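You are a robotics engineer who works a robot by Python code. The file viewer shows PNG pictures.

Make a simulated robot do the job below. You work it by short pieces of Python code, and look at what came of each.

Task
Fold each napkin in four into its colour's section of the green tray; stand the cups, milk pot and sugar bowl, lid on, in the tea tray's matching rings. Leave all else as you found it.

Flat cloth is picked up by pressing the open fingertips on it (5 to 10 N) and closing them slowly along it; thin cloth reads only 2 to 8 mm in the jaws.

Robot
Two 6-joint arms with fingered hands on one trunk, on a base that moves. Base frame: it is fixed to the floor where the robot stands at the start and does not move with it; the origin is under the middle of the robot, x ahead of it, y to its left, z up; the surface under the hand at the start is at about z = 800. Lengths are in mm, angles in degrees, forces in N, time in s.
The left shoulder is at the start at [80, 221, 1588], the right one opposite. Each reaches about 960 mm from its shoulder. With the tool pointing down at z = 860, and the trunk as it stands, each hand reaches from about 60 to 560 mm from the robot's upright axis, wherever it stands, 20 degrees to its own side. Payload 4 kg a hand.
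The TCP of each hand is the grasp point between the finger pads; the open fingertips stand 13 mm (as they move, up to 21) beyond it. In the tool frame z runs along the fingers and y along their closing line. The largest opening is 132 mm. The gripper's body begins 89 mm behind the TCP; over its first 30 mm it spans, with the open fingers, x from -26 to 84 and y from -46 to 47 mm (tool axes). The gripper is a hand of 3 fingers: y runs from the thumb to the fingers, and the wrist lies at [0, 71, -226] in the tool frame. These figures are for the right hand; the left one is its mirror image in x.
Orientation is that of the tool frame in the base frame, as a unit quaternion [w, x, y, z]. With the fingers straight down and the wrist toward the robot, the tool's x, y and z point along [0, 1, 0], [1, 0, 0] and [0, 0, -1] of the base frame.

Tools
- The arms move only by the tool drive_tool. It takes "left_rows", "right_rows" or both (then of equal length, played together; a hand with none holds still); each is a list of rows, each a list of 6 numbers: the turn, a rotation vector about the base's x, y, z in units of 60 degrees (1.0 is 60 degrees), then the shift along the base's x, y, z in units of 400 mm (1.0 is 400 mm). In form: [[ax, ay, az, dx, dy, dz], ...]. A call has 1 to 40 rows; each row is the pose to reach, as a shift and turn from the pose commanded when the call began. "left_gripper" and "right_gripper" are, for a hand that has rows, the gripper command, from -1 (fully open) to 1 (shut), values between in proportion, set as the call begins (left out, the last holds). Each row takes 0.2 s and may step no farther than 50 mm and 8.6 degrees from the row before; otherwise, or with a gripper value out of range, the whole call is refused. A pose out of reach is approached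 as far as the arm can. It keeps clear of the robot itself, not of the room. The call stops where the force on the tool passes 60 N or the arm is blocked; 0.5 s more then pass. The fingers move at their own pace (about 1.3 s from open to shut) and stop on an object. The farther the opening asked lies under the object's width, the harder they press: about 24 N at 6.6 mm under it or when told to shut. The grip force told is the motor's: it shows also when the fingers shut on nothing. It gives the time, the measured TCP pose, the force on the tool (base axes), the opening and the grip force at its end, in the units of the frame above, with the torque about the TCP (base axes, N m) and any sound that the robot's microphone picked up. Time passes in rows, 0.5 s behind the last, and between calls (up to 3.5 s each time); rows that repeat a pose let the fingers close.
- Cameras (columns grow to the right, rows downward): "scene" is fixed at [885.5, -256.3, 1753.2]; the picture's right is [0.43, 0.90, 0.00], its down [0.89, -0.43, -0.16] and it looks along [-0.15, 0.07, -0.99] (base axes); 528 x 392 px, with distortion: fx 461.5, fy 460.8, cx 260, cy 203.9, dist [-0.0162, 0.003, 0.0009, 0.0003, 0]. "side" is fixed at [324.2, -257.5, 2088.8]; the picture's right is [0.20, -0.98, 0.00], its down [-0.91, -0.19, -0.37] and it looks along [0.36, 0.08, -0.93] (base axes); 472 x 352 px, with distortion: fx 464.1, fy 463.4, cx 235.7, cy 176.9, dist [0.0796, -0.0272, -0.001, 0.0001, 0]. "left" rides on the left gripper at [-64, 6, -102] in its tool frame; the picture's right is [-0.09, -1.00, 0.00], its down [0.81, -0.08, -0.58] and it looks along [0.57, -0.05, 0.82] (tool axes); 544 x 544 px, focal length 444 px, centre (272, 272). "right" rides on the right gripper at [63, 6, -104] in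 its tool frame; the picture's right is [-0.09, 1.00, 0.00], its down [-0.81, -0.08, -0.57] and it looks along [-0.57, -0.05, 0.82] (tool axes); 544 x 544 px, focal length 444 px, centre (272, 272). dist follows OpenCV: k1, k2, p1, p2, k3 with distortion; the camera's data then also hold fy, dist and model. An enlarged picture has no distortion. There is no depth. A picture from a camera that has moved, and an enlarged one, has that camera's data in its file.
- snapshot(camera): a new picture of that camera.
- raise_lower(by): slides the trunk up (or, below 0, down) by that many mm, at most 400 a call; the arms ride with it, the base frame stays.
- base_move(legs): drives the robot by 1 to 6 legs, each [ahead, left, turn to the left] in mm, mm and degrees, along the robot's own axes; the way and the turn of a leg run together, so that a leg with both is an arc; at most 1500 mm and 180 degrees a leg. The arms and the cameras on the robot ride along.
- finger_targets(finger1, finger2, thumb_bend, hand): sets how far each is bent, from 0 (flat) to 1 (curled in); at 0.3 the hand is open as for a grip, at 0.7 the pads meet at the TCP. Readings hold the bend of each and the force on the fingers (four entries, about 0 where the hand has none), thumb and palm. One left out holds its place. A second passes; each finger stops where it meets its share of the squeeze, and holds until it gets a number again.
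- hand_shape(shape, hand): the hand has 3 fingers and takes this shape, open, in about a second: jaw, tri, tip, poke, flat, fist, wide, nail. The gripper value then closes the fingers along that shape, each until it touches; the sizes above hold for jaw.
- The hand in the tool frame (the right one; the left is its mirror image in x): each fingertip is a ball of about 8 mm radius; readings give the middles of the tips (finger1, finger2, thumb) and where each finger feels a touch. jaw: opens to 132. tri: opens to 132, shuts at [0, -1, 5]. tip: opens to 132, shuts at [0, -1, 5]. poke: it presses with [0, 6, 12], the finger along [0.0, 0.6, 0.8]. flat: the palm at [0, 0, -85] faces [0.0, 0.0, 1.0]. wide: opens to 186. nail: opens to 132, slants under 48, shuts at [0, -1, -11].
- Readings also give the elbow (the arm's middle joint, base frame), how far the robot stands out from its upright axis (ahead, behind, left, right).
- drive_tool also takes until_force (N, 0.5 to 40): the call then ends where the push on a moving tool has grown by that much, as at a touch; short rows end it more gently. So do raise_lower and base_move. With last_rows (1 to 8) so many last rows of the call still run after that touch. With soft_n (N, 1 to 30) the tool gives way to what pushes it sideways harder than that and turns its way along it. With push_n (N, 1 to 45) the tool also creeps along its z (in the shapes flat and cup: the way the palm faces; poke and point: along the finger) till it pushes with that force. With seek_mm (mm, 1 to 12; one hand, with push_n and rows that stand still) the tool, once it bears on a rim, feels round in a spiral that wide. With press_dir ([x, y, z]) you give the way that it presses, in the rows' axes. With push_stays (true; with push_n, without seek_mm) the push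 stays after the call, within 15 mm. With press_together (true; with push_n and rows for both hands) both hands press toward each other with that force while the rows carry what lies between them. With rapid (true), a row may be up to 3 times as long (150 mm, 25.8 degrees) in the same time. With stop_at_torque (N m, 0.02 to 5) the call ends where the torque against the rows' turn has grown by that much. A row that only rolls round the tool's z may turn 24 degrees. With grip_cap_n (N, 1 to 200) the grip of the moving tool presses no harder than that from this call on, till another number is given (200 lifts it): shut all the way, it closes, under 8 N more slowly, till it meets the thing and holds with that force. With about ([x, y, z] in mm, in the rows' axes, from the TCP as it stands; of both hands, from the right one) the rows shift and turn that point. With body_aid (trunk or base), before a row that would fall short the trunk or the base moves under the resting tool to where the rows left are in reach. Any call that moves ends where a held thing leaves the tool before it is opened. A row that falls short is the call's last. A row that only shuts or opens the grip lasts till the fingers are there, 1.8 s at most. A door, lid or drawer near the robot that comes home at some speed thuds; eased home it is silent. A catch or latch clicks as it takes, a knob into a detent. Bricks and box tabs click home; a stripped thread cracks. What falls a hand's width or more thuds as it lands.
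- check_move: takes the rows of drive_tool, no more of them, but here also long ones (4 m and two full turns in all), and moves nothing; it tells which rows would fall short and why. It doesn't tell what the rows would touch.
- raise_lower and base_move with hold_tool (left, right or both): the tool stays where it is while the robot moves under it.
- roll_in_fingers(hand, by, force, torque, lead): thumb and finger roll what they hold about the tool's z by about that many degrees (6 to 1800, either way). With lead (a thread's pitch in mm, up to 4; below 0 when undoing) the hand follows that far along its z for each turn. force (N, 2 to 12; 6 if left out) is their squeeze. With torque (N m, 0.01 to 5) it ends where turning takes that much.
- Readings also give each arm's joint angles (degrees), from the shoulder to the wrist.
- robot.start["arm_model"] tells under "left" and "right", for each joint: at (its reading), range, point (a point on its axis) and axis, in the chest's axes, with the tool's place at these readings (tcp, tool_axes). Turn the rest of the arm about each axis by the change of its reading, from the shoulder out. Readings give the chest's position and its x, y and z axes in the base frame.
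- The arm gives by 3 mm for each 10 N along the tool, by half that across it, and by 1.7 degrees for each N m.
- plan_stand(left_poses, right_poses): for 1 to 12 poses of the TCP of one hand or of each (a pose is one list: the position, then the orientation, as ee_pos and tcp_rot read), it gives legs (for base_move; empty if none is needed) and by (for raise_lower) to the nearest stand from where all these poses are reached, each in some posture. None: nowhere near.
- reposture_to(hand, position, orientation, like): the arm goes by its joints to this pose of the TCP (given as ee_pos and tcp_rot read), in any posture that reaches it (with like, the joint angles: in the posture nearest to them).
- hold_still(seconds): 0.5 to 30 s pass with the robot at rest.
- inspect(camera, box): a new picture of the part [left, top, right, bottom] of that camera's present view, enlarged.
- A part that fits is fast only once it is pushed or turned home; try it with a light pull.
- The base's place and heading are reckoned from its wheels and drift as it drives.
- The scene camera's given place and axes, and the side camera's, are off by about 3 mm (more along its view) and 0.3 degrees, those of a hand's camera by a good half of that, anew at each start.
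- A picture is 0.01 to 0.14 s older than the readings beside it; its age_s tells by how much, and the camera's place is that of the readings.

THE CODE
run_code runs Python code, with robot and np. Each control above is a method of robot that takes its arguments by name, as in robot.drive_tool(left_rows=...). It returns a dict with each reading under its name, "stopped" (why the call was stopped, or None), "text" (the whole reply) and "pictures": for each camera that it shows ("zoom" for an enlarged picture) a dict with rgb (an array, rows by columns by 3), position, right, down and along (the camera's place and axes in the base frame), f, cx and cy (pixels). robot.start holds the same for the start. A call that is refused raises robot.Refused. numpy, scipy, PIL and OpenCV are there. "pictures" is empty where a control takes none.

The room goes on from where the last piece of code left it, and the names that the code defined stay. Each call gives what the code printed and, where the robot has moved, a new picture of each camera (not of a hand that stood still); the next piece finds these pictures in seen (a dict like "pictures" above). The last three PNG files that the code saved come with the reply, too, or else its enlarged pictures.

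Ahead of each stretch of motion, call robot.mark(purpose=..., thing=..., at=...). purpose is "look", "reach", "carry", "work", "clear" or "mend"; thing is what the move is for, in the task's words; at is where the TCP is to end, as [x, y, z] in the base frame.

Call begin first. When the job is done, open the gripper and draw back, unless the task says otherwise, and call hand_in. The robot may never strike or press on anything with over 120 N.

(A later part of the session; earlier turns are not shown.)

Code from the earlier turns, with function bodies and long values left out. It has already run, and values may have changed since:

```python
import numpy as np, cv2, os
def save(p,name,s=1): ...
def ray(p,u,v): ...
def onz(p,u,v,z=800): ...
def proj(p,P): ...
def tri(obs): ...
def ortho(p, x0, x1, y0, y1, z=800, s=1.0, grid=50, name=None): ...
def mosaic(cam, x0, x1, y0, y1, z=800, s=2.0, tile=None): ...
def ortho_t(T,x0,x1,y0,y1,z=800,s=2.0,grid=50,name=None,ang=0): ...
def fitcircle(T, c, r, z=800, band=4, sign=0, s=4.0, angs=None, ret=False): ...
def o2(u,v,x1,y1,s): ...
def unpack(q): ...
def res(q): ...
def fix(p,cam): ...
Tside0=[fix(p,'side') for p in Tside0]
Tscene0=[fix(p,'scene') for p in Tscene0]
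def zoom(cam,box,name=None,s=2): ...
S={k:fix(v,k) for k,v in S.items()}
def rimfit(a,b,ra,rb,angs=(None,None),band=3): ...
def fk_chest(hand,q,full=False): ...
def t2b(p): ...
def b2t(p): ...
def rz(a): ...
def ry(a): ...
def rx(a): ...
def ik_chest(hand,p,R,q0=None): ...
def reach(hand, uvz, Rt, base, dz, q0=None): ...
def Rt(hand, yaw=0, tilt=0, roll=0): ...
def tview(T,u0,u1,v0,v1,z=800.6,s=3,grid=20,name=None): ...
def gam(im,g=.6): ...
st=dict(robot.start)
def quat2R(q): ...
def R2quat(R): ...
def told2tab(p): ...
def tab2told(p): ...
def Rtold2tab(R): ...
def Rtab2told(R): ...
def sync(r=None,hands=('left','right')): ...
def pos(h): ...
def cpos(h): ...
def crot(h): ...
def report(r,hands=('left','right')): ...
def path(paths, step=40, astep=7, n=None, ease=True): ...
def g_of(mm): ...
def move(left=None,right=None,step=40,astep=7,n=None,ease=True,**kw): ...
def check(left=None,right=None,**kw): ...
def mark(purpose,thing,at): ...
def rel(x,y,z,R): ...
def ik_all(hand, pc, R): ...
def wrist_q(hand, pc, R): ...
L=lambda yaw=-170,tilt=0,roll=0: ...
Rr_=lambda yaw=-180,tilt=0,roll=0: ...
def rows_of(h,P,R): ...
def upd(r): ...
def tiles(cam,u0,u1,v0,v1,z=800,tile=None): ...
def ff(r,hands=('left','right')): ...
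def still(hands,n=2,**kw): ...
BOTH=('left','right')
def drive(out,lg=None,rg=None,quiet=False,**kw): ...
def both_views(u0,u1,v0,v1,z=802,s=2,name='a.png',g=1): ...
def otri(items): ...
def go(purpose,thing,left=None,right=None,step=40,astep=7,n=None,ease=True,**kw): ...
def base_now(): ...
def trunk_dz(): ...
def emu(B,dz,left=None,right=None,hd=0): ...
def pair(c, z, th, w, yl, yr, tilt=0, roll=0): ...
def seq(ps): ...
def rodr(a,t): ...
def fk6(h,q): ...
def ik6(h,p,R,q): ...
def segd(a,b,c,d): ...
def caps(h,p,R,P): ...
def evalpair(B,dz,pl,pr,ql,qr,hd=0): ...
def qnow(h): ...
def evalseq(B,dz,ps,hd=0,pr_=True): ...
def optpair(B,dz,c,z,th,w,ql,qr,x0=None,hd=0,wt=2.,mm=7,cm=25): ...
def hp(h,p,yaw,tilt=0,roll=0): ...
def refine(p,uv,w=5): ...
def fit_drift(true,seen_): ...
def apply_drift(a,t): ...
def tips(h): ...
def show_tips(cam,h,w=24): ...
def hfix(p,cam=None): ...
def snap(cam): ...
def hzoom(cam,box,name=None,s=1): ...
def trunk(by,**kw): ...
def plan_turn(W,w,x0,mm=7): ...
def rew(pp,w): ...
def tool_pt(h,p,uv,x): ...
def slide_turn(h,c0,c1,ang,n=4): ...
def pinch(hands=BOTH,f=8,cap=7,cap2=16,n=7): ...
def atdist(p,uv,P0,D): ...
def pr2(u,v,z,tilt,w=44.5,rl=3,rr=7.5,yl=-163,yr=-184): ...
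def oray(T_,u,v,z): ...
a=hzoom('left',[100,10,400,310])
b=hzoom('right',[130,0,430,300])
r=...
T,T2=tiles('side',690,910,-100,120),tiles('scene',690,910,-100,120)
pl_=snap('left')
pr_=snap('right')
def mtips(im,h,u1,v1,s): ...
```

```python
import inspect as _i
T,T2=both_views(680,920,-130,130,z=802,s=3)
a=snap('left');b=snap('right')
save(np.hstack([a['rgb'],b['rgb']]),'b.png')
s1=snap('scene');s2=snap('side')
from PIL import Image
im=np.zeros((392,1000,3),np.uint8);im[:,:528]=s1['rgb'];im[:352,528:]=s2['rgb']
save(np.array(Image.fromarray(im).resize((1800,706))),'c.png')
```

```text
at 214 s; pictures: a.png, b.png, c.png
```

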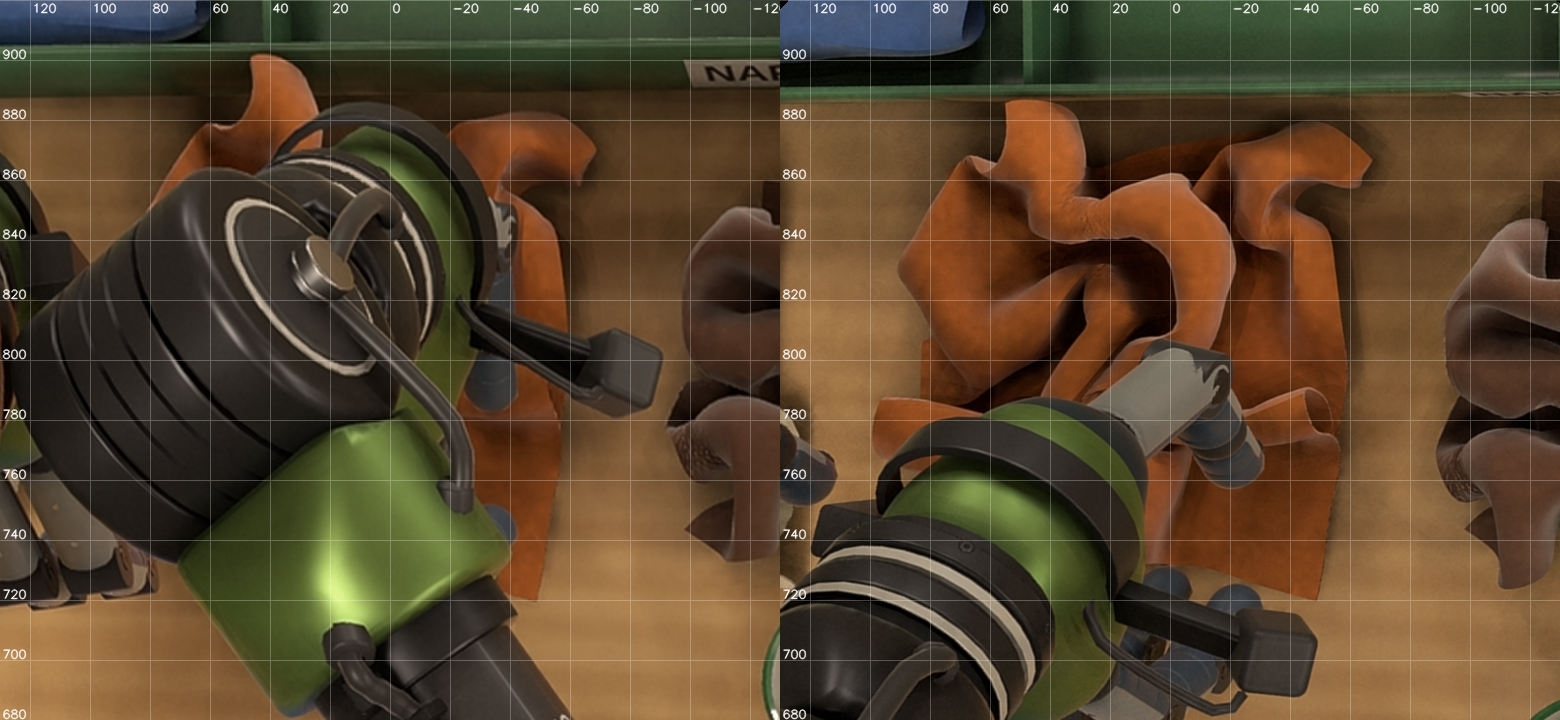

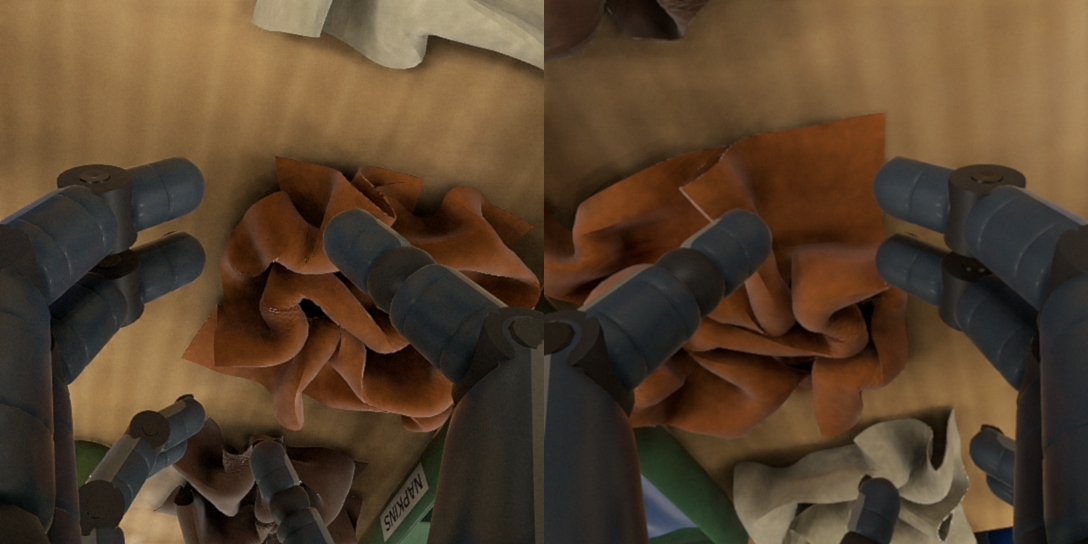

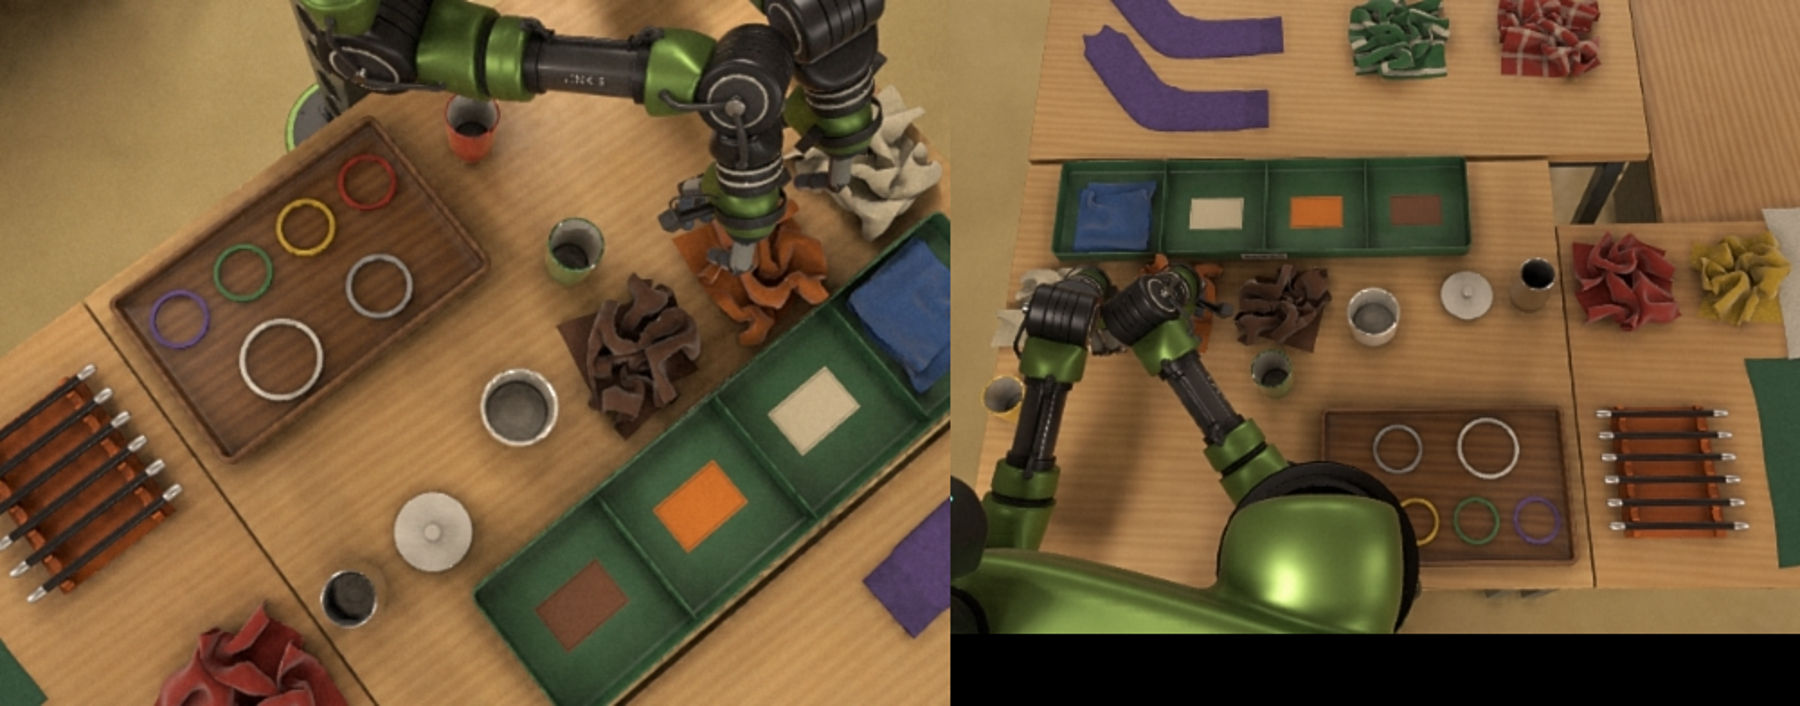

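```python
zl=hzoom('left',[200,110,440,350],'a.png'); zr=hzoom('right',[0,80,380,460],'b.png')
print(zl['rgb'].shape)
il=tview([zl],700,840,0,130,801,5,20); ir=tview([zr],700,840,-80,90,801,5,20)
save(gam(np.hstack([il,ir]),0.8),'c.png')
print(tips('left'),tips('right'))
```

```text
(544, 544, 3)
[[675.77 237.34 866.25]
 [684.96 214.08 866.28]
 [728.35 243.98 868.29]] [[714.18 108.21 857.07]
 [715.76 132.48 857.24]
 [759.69 118.65 858.2 ]]
at 214 s; pictures: a.png, b.png, c.png
```

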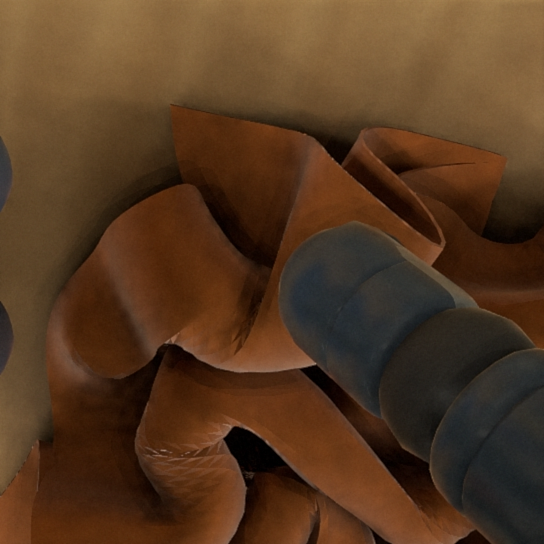

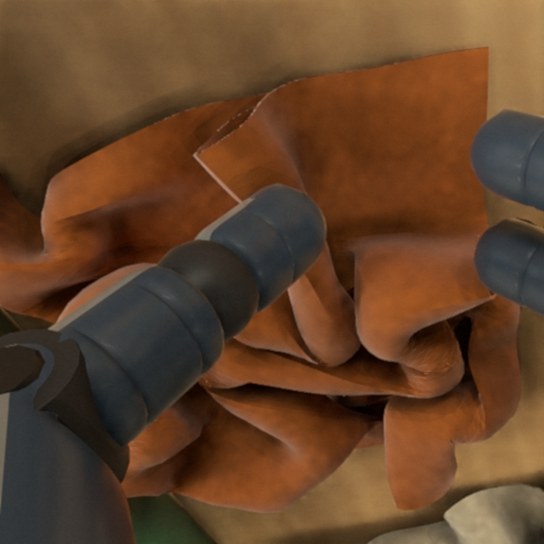

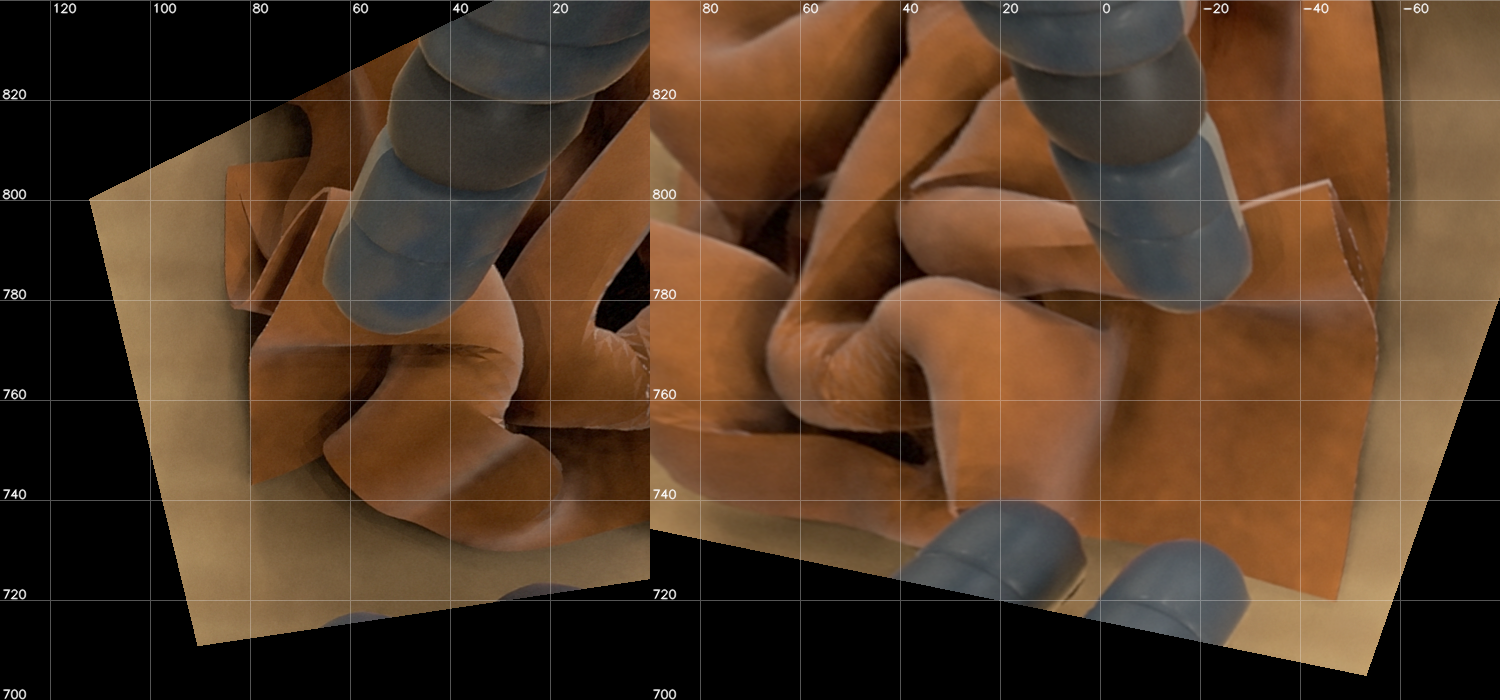

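```python
ims=[]
for z in (801,820):
    ims.append(np.hstack([tview(t,710,810,10,110,z,5,10) for t in (Tside0,Tscene0,[zl])]))
save(gam(np.vstack(ims),0.8),'a.png')
print(b2t(zl['position']), b2t(S['side']['position']), b2t(S['scene']['position']))
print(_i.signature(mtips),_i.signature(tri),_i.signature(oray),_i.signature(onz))
```

```text
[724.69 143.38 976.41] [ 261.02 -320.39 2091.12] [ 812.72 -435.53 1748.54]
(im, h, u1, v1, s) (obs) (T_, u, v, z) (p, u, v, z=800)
at 214 s; pictures: a.png
```

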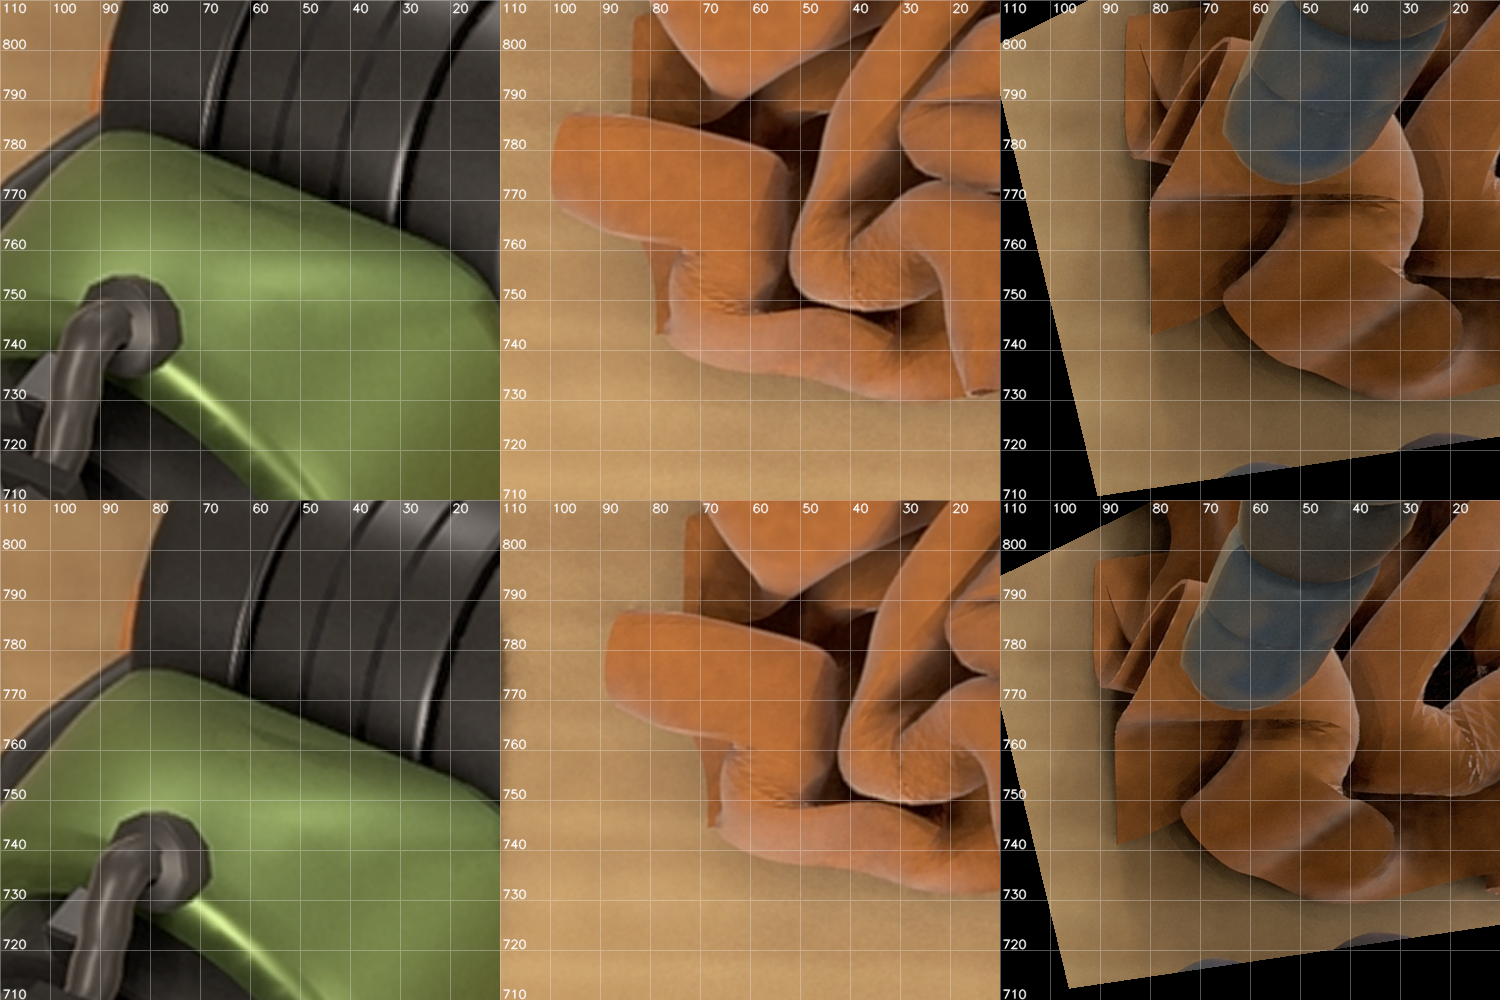

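```python
def tipT(h,R,k=2):
    return R@np.array(st[h+'_fingertips'][k])
Rl=L(-172,-4,0); Rr0=Rr_(-166,0,0)
o=tipT('left',Rl); print(o,[tipT('left',Rl,k) for k in (0,1)])
pl=np.array([761,71.5,0])-o*[1,1,0]
print(pl)
r=go('reach','orange napkin',left=[(pl+[0,6,830],Rl),(pl+[0,0,816.5],Rl)],right=[(np.array([750,-36,830.]),Rr0),(np.array([751,-35,817.]),Rr0)],step=18)
zl=hzoom('left',[150,100,450,400],'a.png'); zr=hzoom('right',[100,80,440,420],'b.png')
```

```text
[25.39  3.92 -5.38] [array([-27.39,   8.72,  -3.5 ]), array([-23.43, -15.97,  -3.88])]
[735.61  67.58   0.  ]
Traceback (most recent call last):
  File "code91", line 7, in <module>
    r=go('reach','orange napkin',left=[(pl+[0,6,830],Rl),(pl+[0,0,816.5],Rl)],right=[(np.array([750,-36,830.]),Rr0),(np.array([751,-35,817.]),Rr0)],step=18)
  File "code27", line 6, in go
    if 'every row' not in c['text']: raise RuntimeError(c['text'])
                                     ^^^^^^^^^^^^^^^^^^^^^^^^^^^^^
RuntimeError: left hand would fall short: row 4, 5 (row 4: the arm would meet the other arm; short by 5.0 mm and 0.0 degrees; another posture of the arm reaches the last pose; with body_aid the robot looks for a place from which the rows are in reach)
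left fingertips at the last pose, as now bent (base frame): [[677.0, 224.0, 813.0], [686.0, 202.0, 813.0], [729.0, 231.0, 811.0]]
right fingertips at the last pose, as now bent (base frame): [[719.0, 113.0, 811.0], [720.0, 137.0, 811.0], [765.0, 124.0, 812.0]]
at 214 s; pictures: scene, side
```

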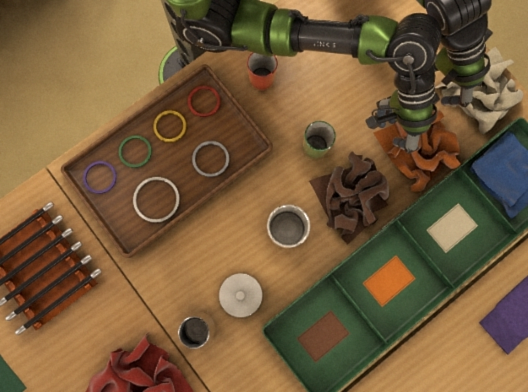

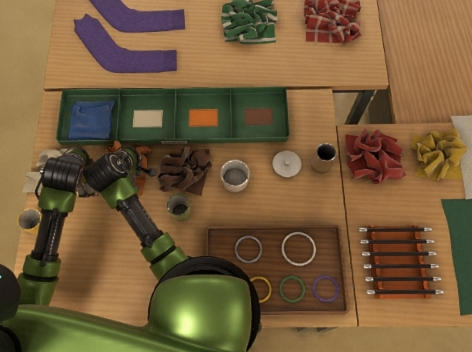

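```python
Rl=L(-173,-4,6); Rr0=Rr_(-166,0,0.5)
o=tipT('left',Rl); print(o,[tipT('left',Rl,k) for k in (0,1)])
pl=np.array([761,71.5,0])-o*[1,1,0]
print(pl)
r=go('reach','orange napkin',left=[(pl+[0,6,830],Rl),(pl+[0,0,817],Rl)],right=[(np.array([750,-36,830.]),Rr0),(np.array([751,-35,817.]),Rr0)],step=18)
zl=hzoom('left',[150,100,450,400],'a.png'); zr=hzoom('right',[100,80,440,420],'b.png')
```

```text
[25.43  3.07 -5.73] [array([-27.3 ,   8.57,  -4.44]), array([-23.59, -16.05,  -2.2 ])]
[735.57  68.43   0.  ]
t 215.6 stopped None
  left [735.4  67.9 817.4] F [0.6, 0.5, 1.0] open 33.5 grip 0.1 q [-12.6, -1.6, 0.0, 105.4, -7.9, -68.4, -157.5]
  right [750.1 -35.4 817.2] F [-0.2, 0.7, 1.0] open 28.8 grip 0.1 q [-35.6, 9.7, 0.0, 91.3, -30.5, -74.4, -128.7]
at 216 s; pictures: scene, right, left, side, a.png, b.png
```

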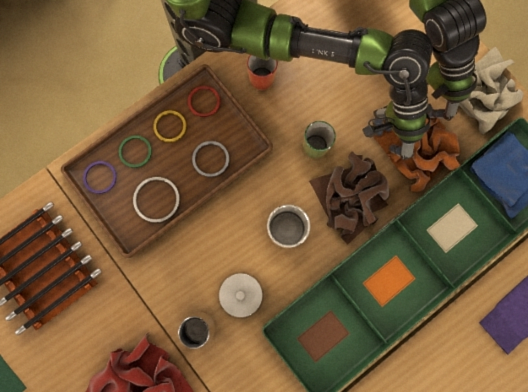

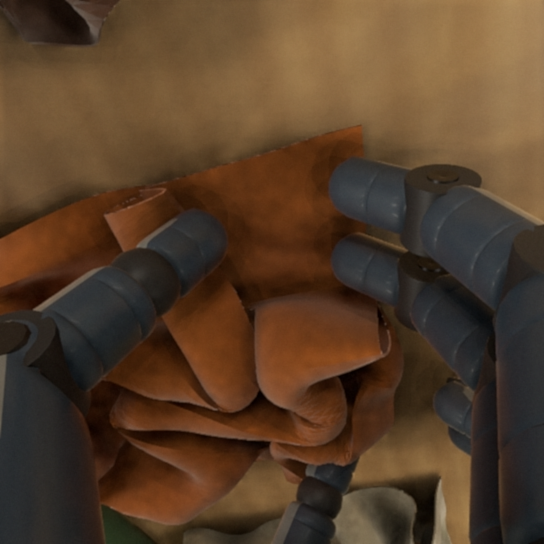

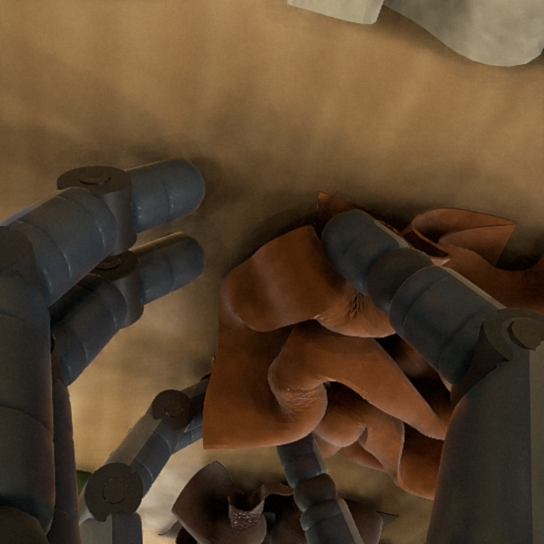

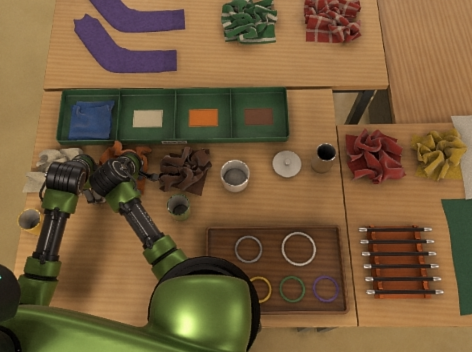

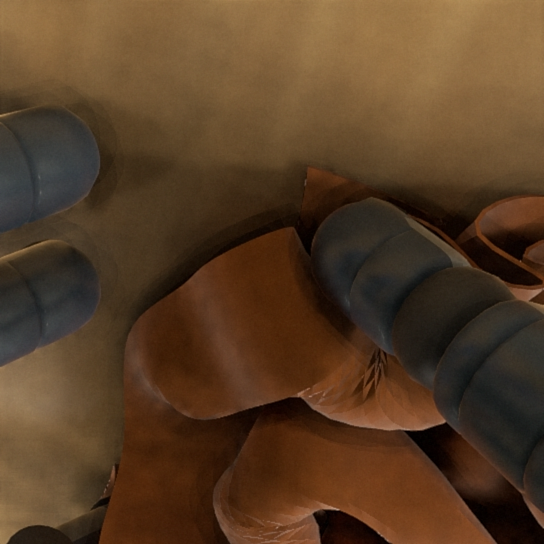

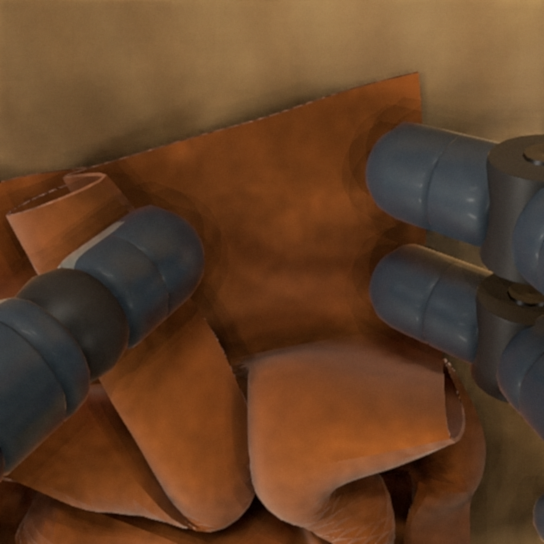

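```python
il=tview([zl],700,810,10,110,802,6,10); ir=tview([zr],700,810,-80,20,802,6,10)
mtips(il,'left',810,110,6); mtips(ir,'right',810,20,6)
save(gam(np.hstack([il,ir]),0.7),'c.png')
print([b2t(t).round(1) for t in tips('left')],[b2t(t).round(1) for t in tips('right')])
```

```text
[array([708. ,  76.2, 812.8]), array([712. ,  51.6, 815.1]), array([760.8,  71.2, 811.8])] [array([725.7, -41.8, 812.4]), array([732.3, -18.4, 812.7]), array([772.3, -41.2, 813.8])]
at 216 s; pictures: c.png
```

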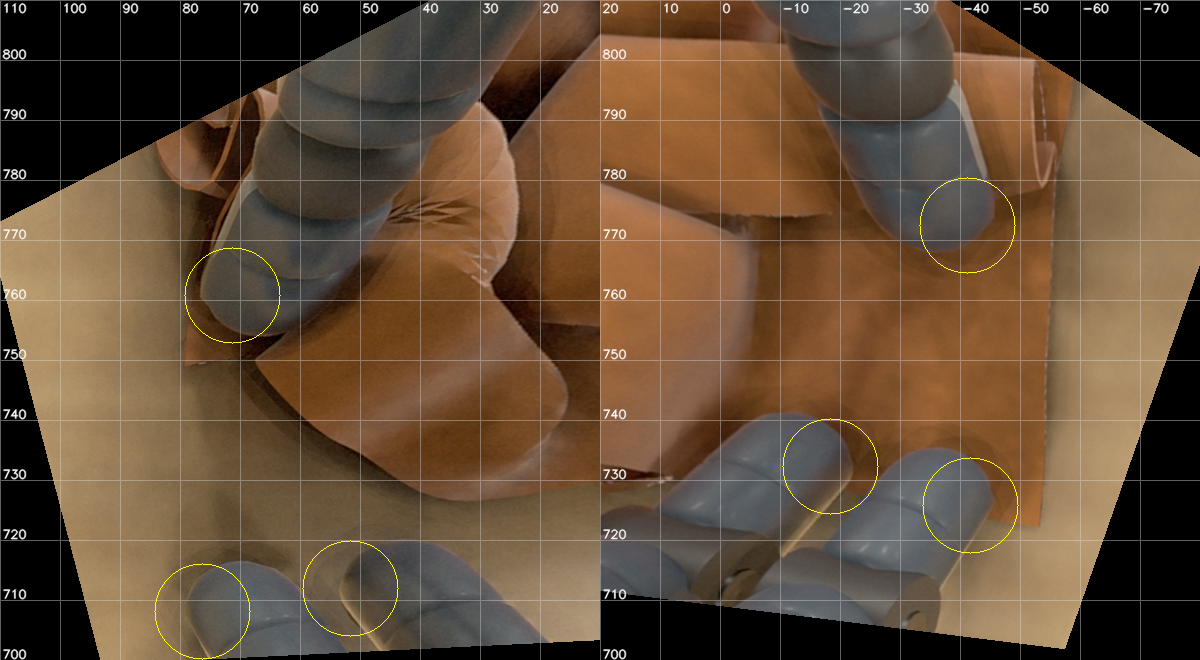

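```python
mark('reach','orange napkin',cpos('right'))
r=move(left=[cpos('left')+[-0.5,-0.5,-1.5]],right=[cpos('right')+[1.5,0,-1.5]],n=4,ease=False,push_n=8,quiet=True)
print([(pos(h).round(1),st[h+'_ft_force']) for h in BOTH]);ff(r)
r=still(BOTH,7,push_n=8,grip_cap_n=7,rg=0);ff(r)
r=still(BOTH,2,push_n=6,grip_cap_n=16,rg=0);ff(r)
zl=hzoom('left',[150,100,450,400],'a.png'); zr=hzoom('right',[100,80,440,420],'b.png')
```

```text
[(array([735.3,  67.5, 816.6]), [0.0, 2.7, 8.6]), (array([752.2, -35.4, 815.1]), [-1.4, -2.3, 10.3])]
   left fingers [0.0, 0.1, 0.0, 0.0, 1.0, 0.1] tips [[-12.4, 25.6, 5.4], [12.6, 25.1, 5.5], [-0.1, -25.0, 5.1]] tq [0.06, -0.14, 0.05]
   right fingers [0.0, 0.0, 0.0, 0.0, 0.0, 0.0] tips [[12.0, 22.2, 4.6], [-12.3, 21.3, 4.5], [-0.1, -22.6, 4.0]] tq [-0.03, -0.19, -0.04]
t 219.2 stopped None
  left [734.9  67.  817. ] F [-0.9, 0.8, 7.2] open 34.7 grip 0.0 q [-12.8, -1.8, 0.0, 105.3, -8.3, -67.7, -157.2]
  right [753.1 -35.3 815.6] F [1.0, 0.0, 9.8] open 0.0 grip 6.9 q [-35.4, 10.0, 0.0, 90.5, -30.7, -73.6, -128.4]
   left fingers [0.1, 0.0, 0.0, 0.0, 0.5, 0.0] tips [[-12.4, 25.6, 5.4], [12.6, 25.1, 5.5], [-0.7, -27.2, 3.5]] tq [0.1, -0.04, 0.04]
   right fingers [0.1, 0.0, 0.0, 0.0, 0.0, 0.1] tips [[12.2, 3.8, 6.5], [-12.3, 3.8, 5.9], [0.5, -9.0, 3.9]] tq [-0.01, -0.07, -0.01]
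t 220.1 stopped None
  left [735.   67.1 817.8] F [-0.2, 0.2, 6.8] open 32.2 grip 0.1 q [-12.8, -1.8, 0.0, 105.5, -8.2, -67.9, -157.2]
  right [752.1 -35.4 814.9] F [0.7, 1.1, 4.9] open 0.0 grip 16.5 q [-35.4, 9.9, 0.0, 90.6, -30.5, -73.7, -128.5]
   left fingers [0.0, 0.0, 0.0, 0.1, 0.5, 0.0] tips [[-12.4, 25.6, 5.4], [12.6, 25.1, 5.5], [0.5, -25.9, 4.6]] tq [0.14, -0.06, 0.03]
   right fingers [0.0, 0.0, 0.0, 0.0, 0.0, 0.0] tips [[11.6, 2.0, 5.0], [-12.0, 3.8, 5.5], [-0.1, -8.4, 4.1]] tq [-0.09, 0.06, -0.03]
at 220 s; pictures: scene, right, side, a.png, b.png
```

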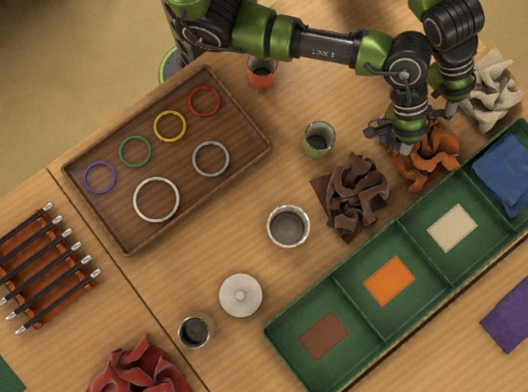

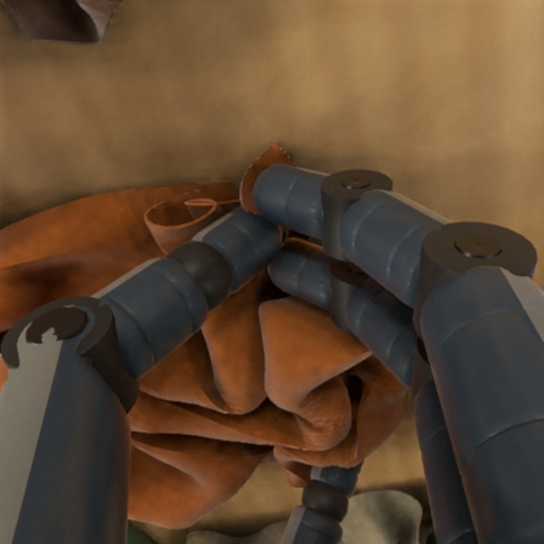

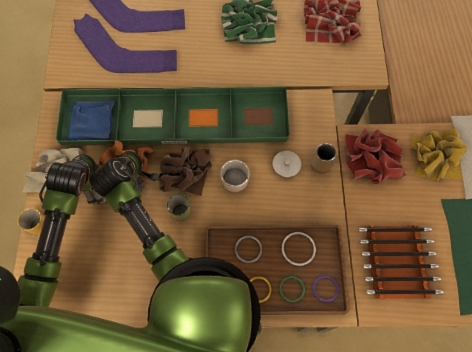

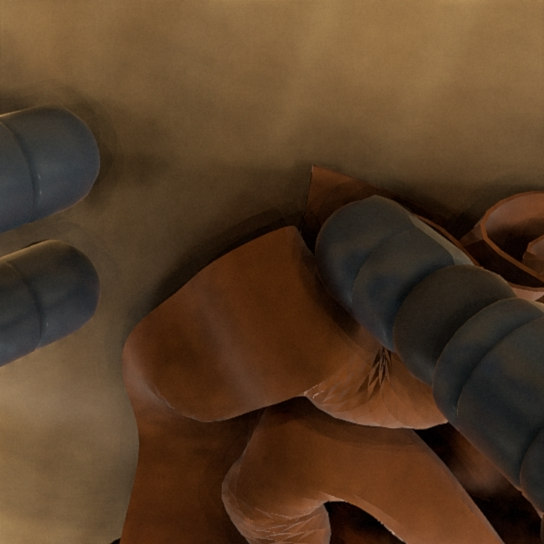

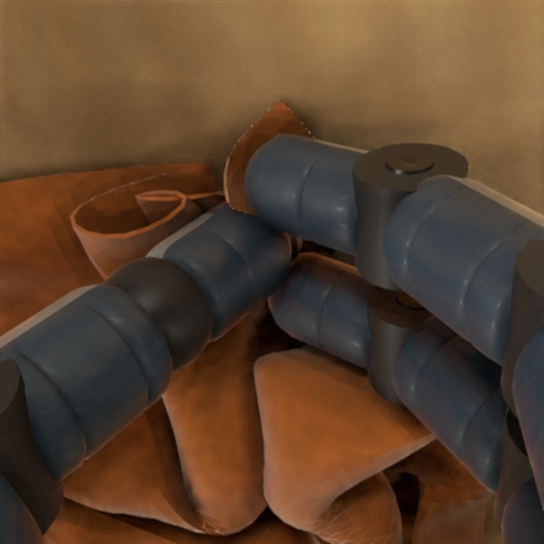

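```python
zl0=cpos('left')[2]; print(cpos('left'),cpos('right'))
r=go('work','orange napkin',left=[(np.array([680,92,zl0]),Rl),(np.array([600,128,zl0]),Rl)],
     right=[(np.array([696,-52,826.]),Rr_(-172,0,0)),(np.array([618,-94,826.]),Rr_(-180,0,0))],step=22)
ff(r)
zl=hzoom('left',[100,100,500,500],'a.png')
T,T2=both_views(560,900,-150,200,z=802,s=2,name='b.png')
```

```text
[735.02  67.14 817.8 ] [752.13 -35.38 814.9 ]
t 222.3 stopped None
  left [600.9 127.1 817.3] F [1.6, -0.5, 3.9] open 34.4 grip 0.0 q [-4.7, -23.2, 0.0, 124.2, -2.4, -65.6, -166.3]
  right [617.7 -94.2 824.4] F [0.2, 0.4, 0.1] open 0.0 grip 15.2 q [-39.3, -12.7, 0.0, 116.7, -25.5, -73.3, -139.6]
   left fingers [0.0, 0.1, 0.1, 0.0, 0.0, 0.0] tips [[-12.4, 25.6, 5.4], [12.6, 25.1, 5.5], [0.2, -26.4, 3.5]] tq [0.03, -0.1, -0.03]
   right fingers [0.1, 0.0, 0.1, 0.1, 0.0, 0.1] tips [[11.6, 2.0, 5.0], [-12.0, 3.8, 5.5], [-0.1, -8.4, 4.1]] tq [-0.04, 0.04, 0.01]
at 223 s; pictures: scene, right, left, side, a.png, b.png
```

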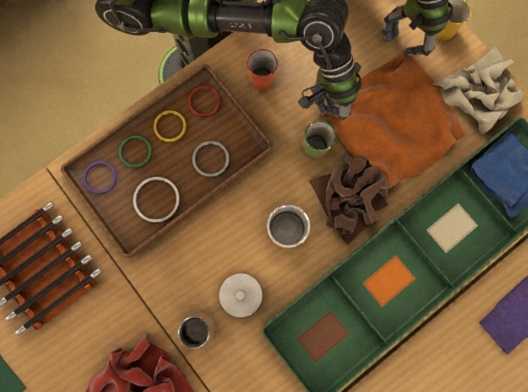

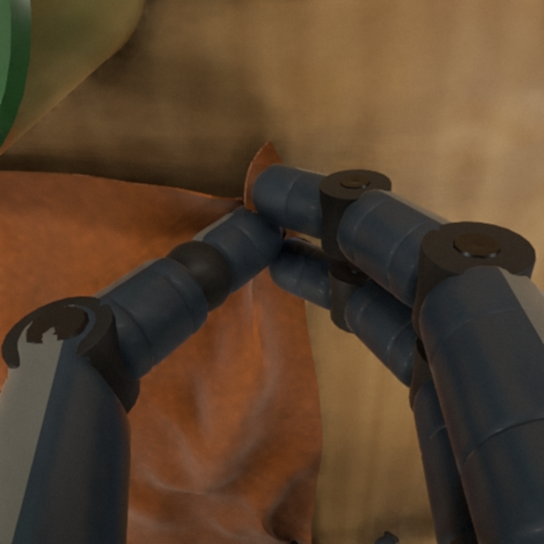

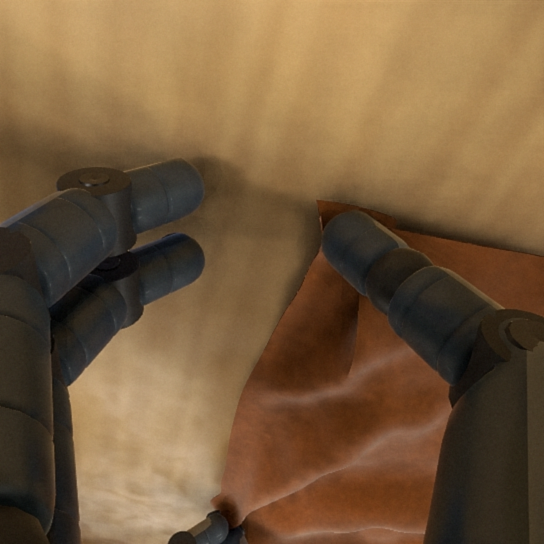

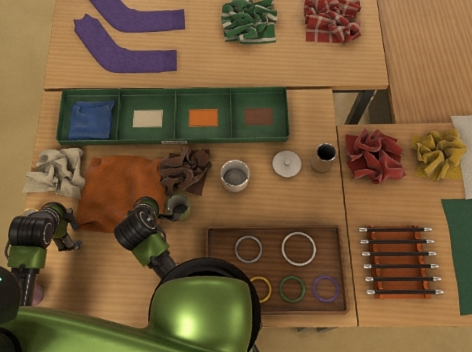

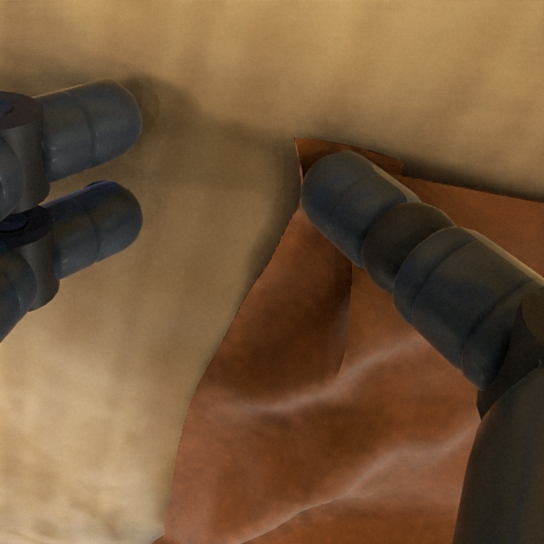

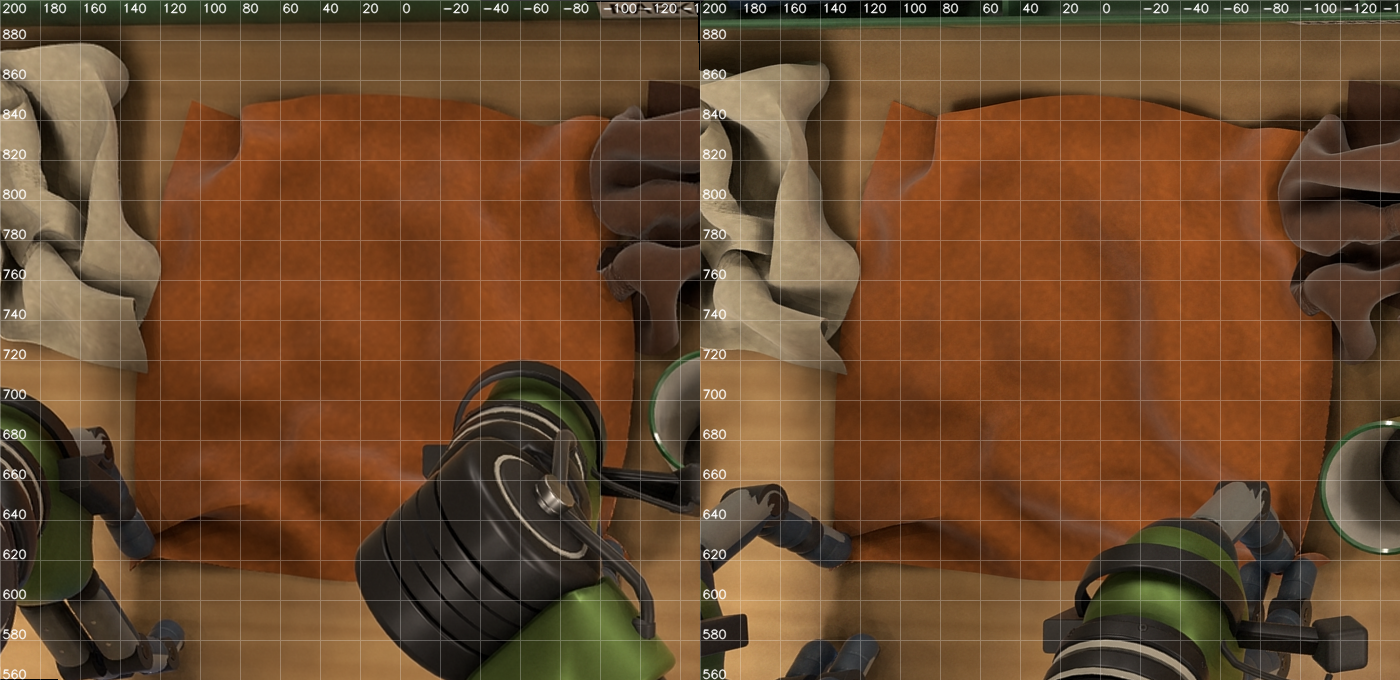

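```python
Rl2=L(-173,-4,3); o2=tipT('left',Rl2); zl0=cpos('left')[2]
pl=np.array([505,145,0])-o2*[1,1,0]; 
r=go('work','orange napkin',left=[(np.array([545,136,zl0-0.5]),L(-173,-4,4.5)),(pl+[0,0,zl0-0.8],Rl2)],
     right=[(np.array([572,-89,824.]),Rr_(-180,0,0)),(np.array([517,-87,815.5]),Rr_(-180,0,0))],step=22)
ff(r)
zl=hzoom('left',[100,100,500,500],'a.png')
T,T2=both_views(440,800,-150,200,z=802,s=2,name='b.png')
```

```text
t 225.5 stopped None
  left [479.7 141.5 817.3] F [2.4, -0.4, 5.5] open 33.5 grip 0.1 q [-7.8, -43.9, 0.0, 134.4, -7.6, -55.5, -162.2]
  right [516.4 -87.1 815. ] F [0.8, 0.7, 3.0] open 0.0 grip 15.6 q [-56.7, -22.8, 0.0, 122.9, -33.5, -78.3, -122.2]
   left fingers [0.0, 0.0, 0.0, 0.1, 0.0, 0.1] tips [[-12.4, 25.6, 5.4], [12.6, 25.1, 5.5], [0.2, -26.4, 3.5]] tq [0.08, -0.2, -0.03]
   right fingers [0.0, 0.0, 0.0, 0.0, 0.0, 0.0] tips [[11.6, 2.0, 5.0], [-12.0, 3.8, 5.5], [-0.1, -8.4, 4.1]] tq [0.08, 0.0, 0.01]
at 226 s; pictures: scene, right, left, side, a.png, b.png
```

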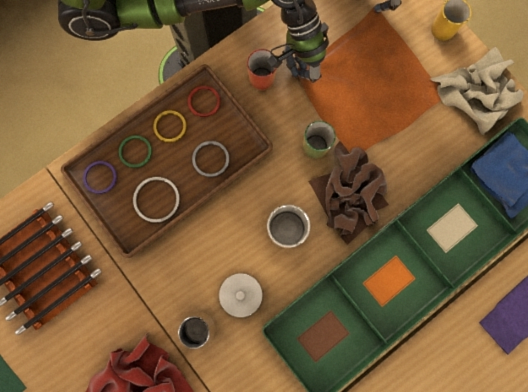

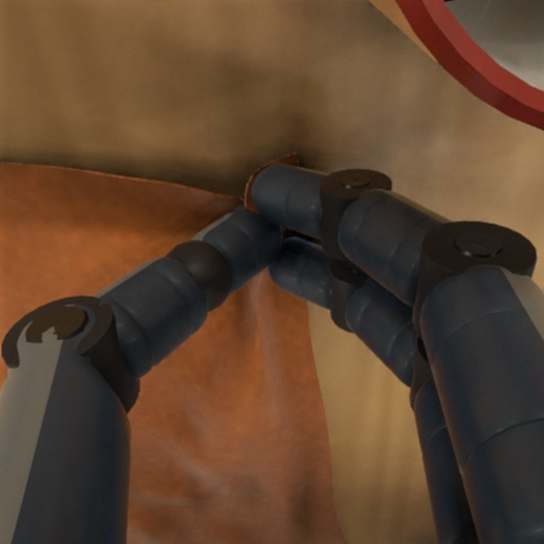

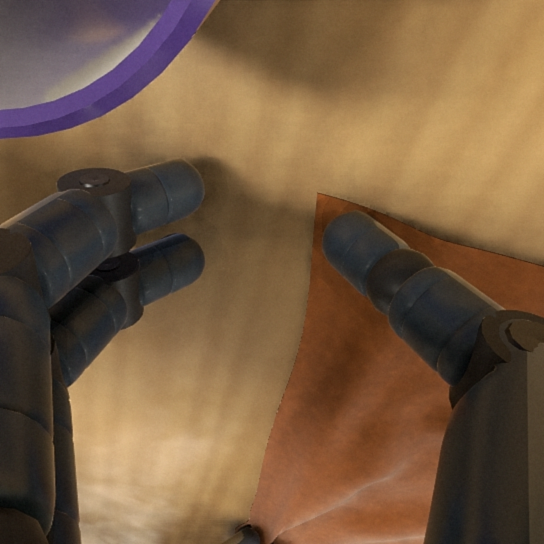

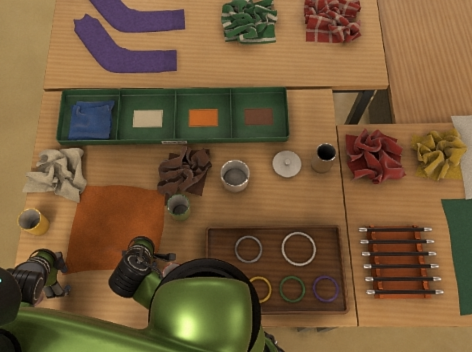

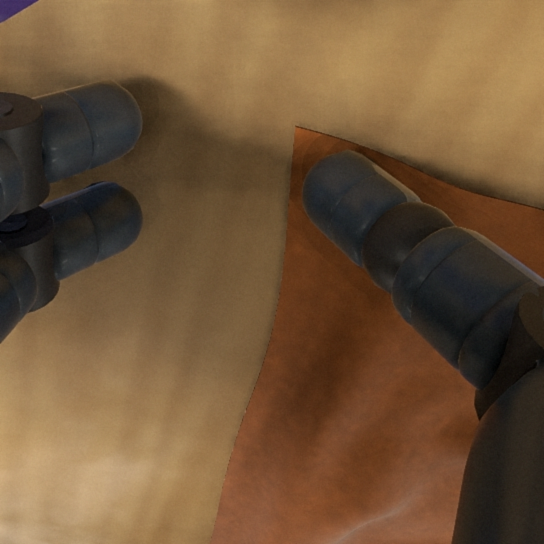

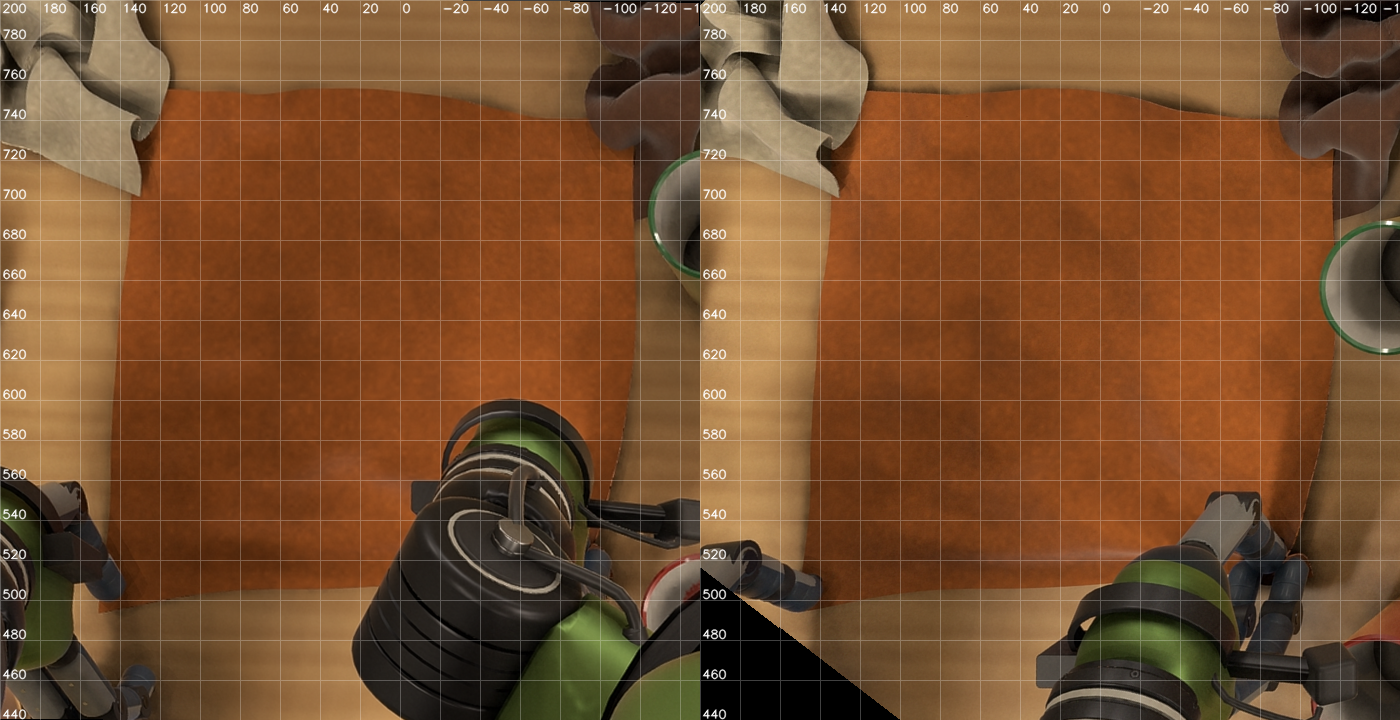

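```python
r=go('work','orange napkin',left=[cpos('left')+[-30,6,0]],right=[cpos('right')+[-36,5,0]],n=7,ease=False,push_n=6,rg=30)
ff(r)
zr=hzoom('right',[50,50,450,450],'a.png')
T,T2=both_views(420,780,-150,200,z=802,s=2,name='b.png')
```

```text
t 227.5 stopped None
  left [449.2 147.7 817.1] F [1.5, -0.1, 4.1] open 34.7 grip 0.1 q [-6.3, -49.3, 0.0, 135.9, -6.9, -51.6, -163.5]
  right [480.4 -82.5 814.9] F [1.4, 0.6, 5.8] open 30.4 grip 0.0 q [-65.6, -25.0, 0.0, 124.2, -36.6, -82.5, -114.4]
   left fingers [0.1, 0.0, 0.0, 0.0, 0.0, 0.1] tips [[-12.4, 25.6, 5.4], [12.6, 25.1, 5.5], [-0.8, -27.5, 4.0]] tq [0.08, -0.12, -0.02]
   right fingers [0.0, 0.0, 0.0, 0.1, 0.0, 0.0] tips [[11.6, 22.0, 5.2], [-12.4, 22.8, 5.1], [0.4, -24.4, 4.6]] tq [-0.01, -0.17, -0.02]
at 228 s; pictures: scene, right, left, side, a.png, b.png
```

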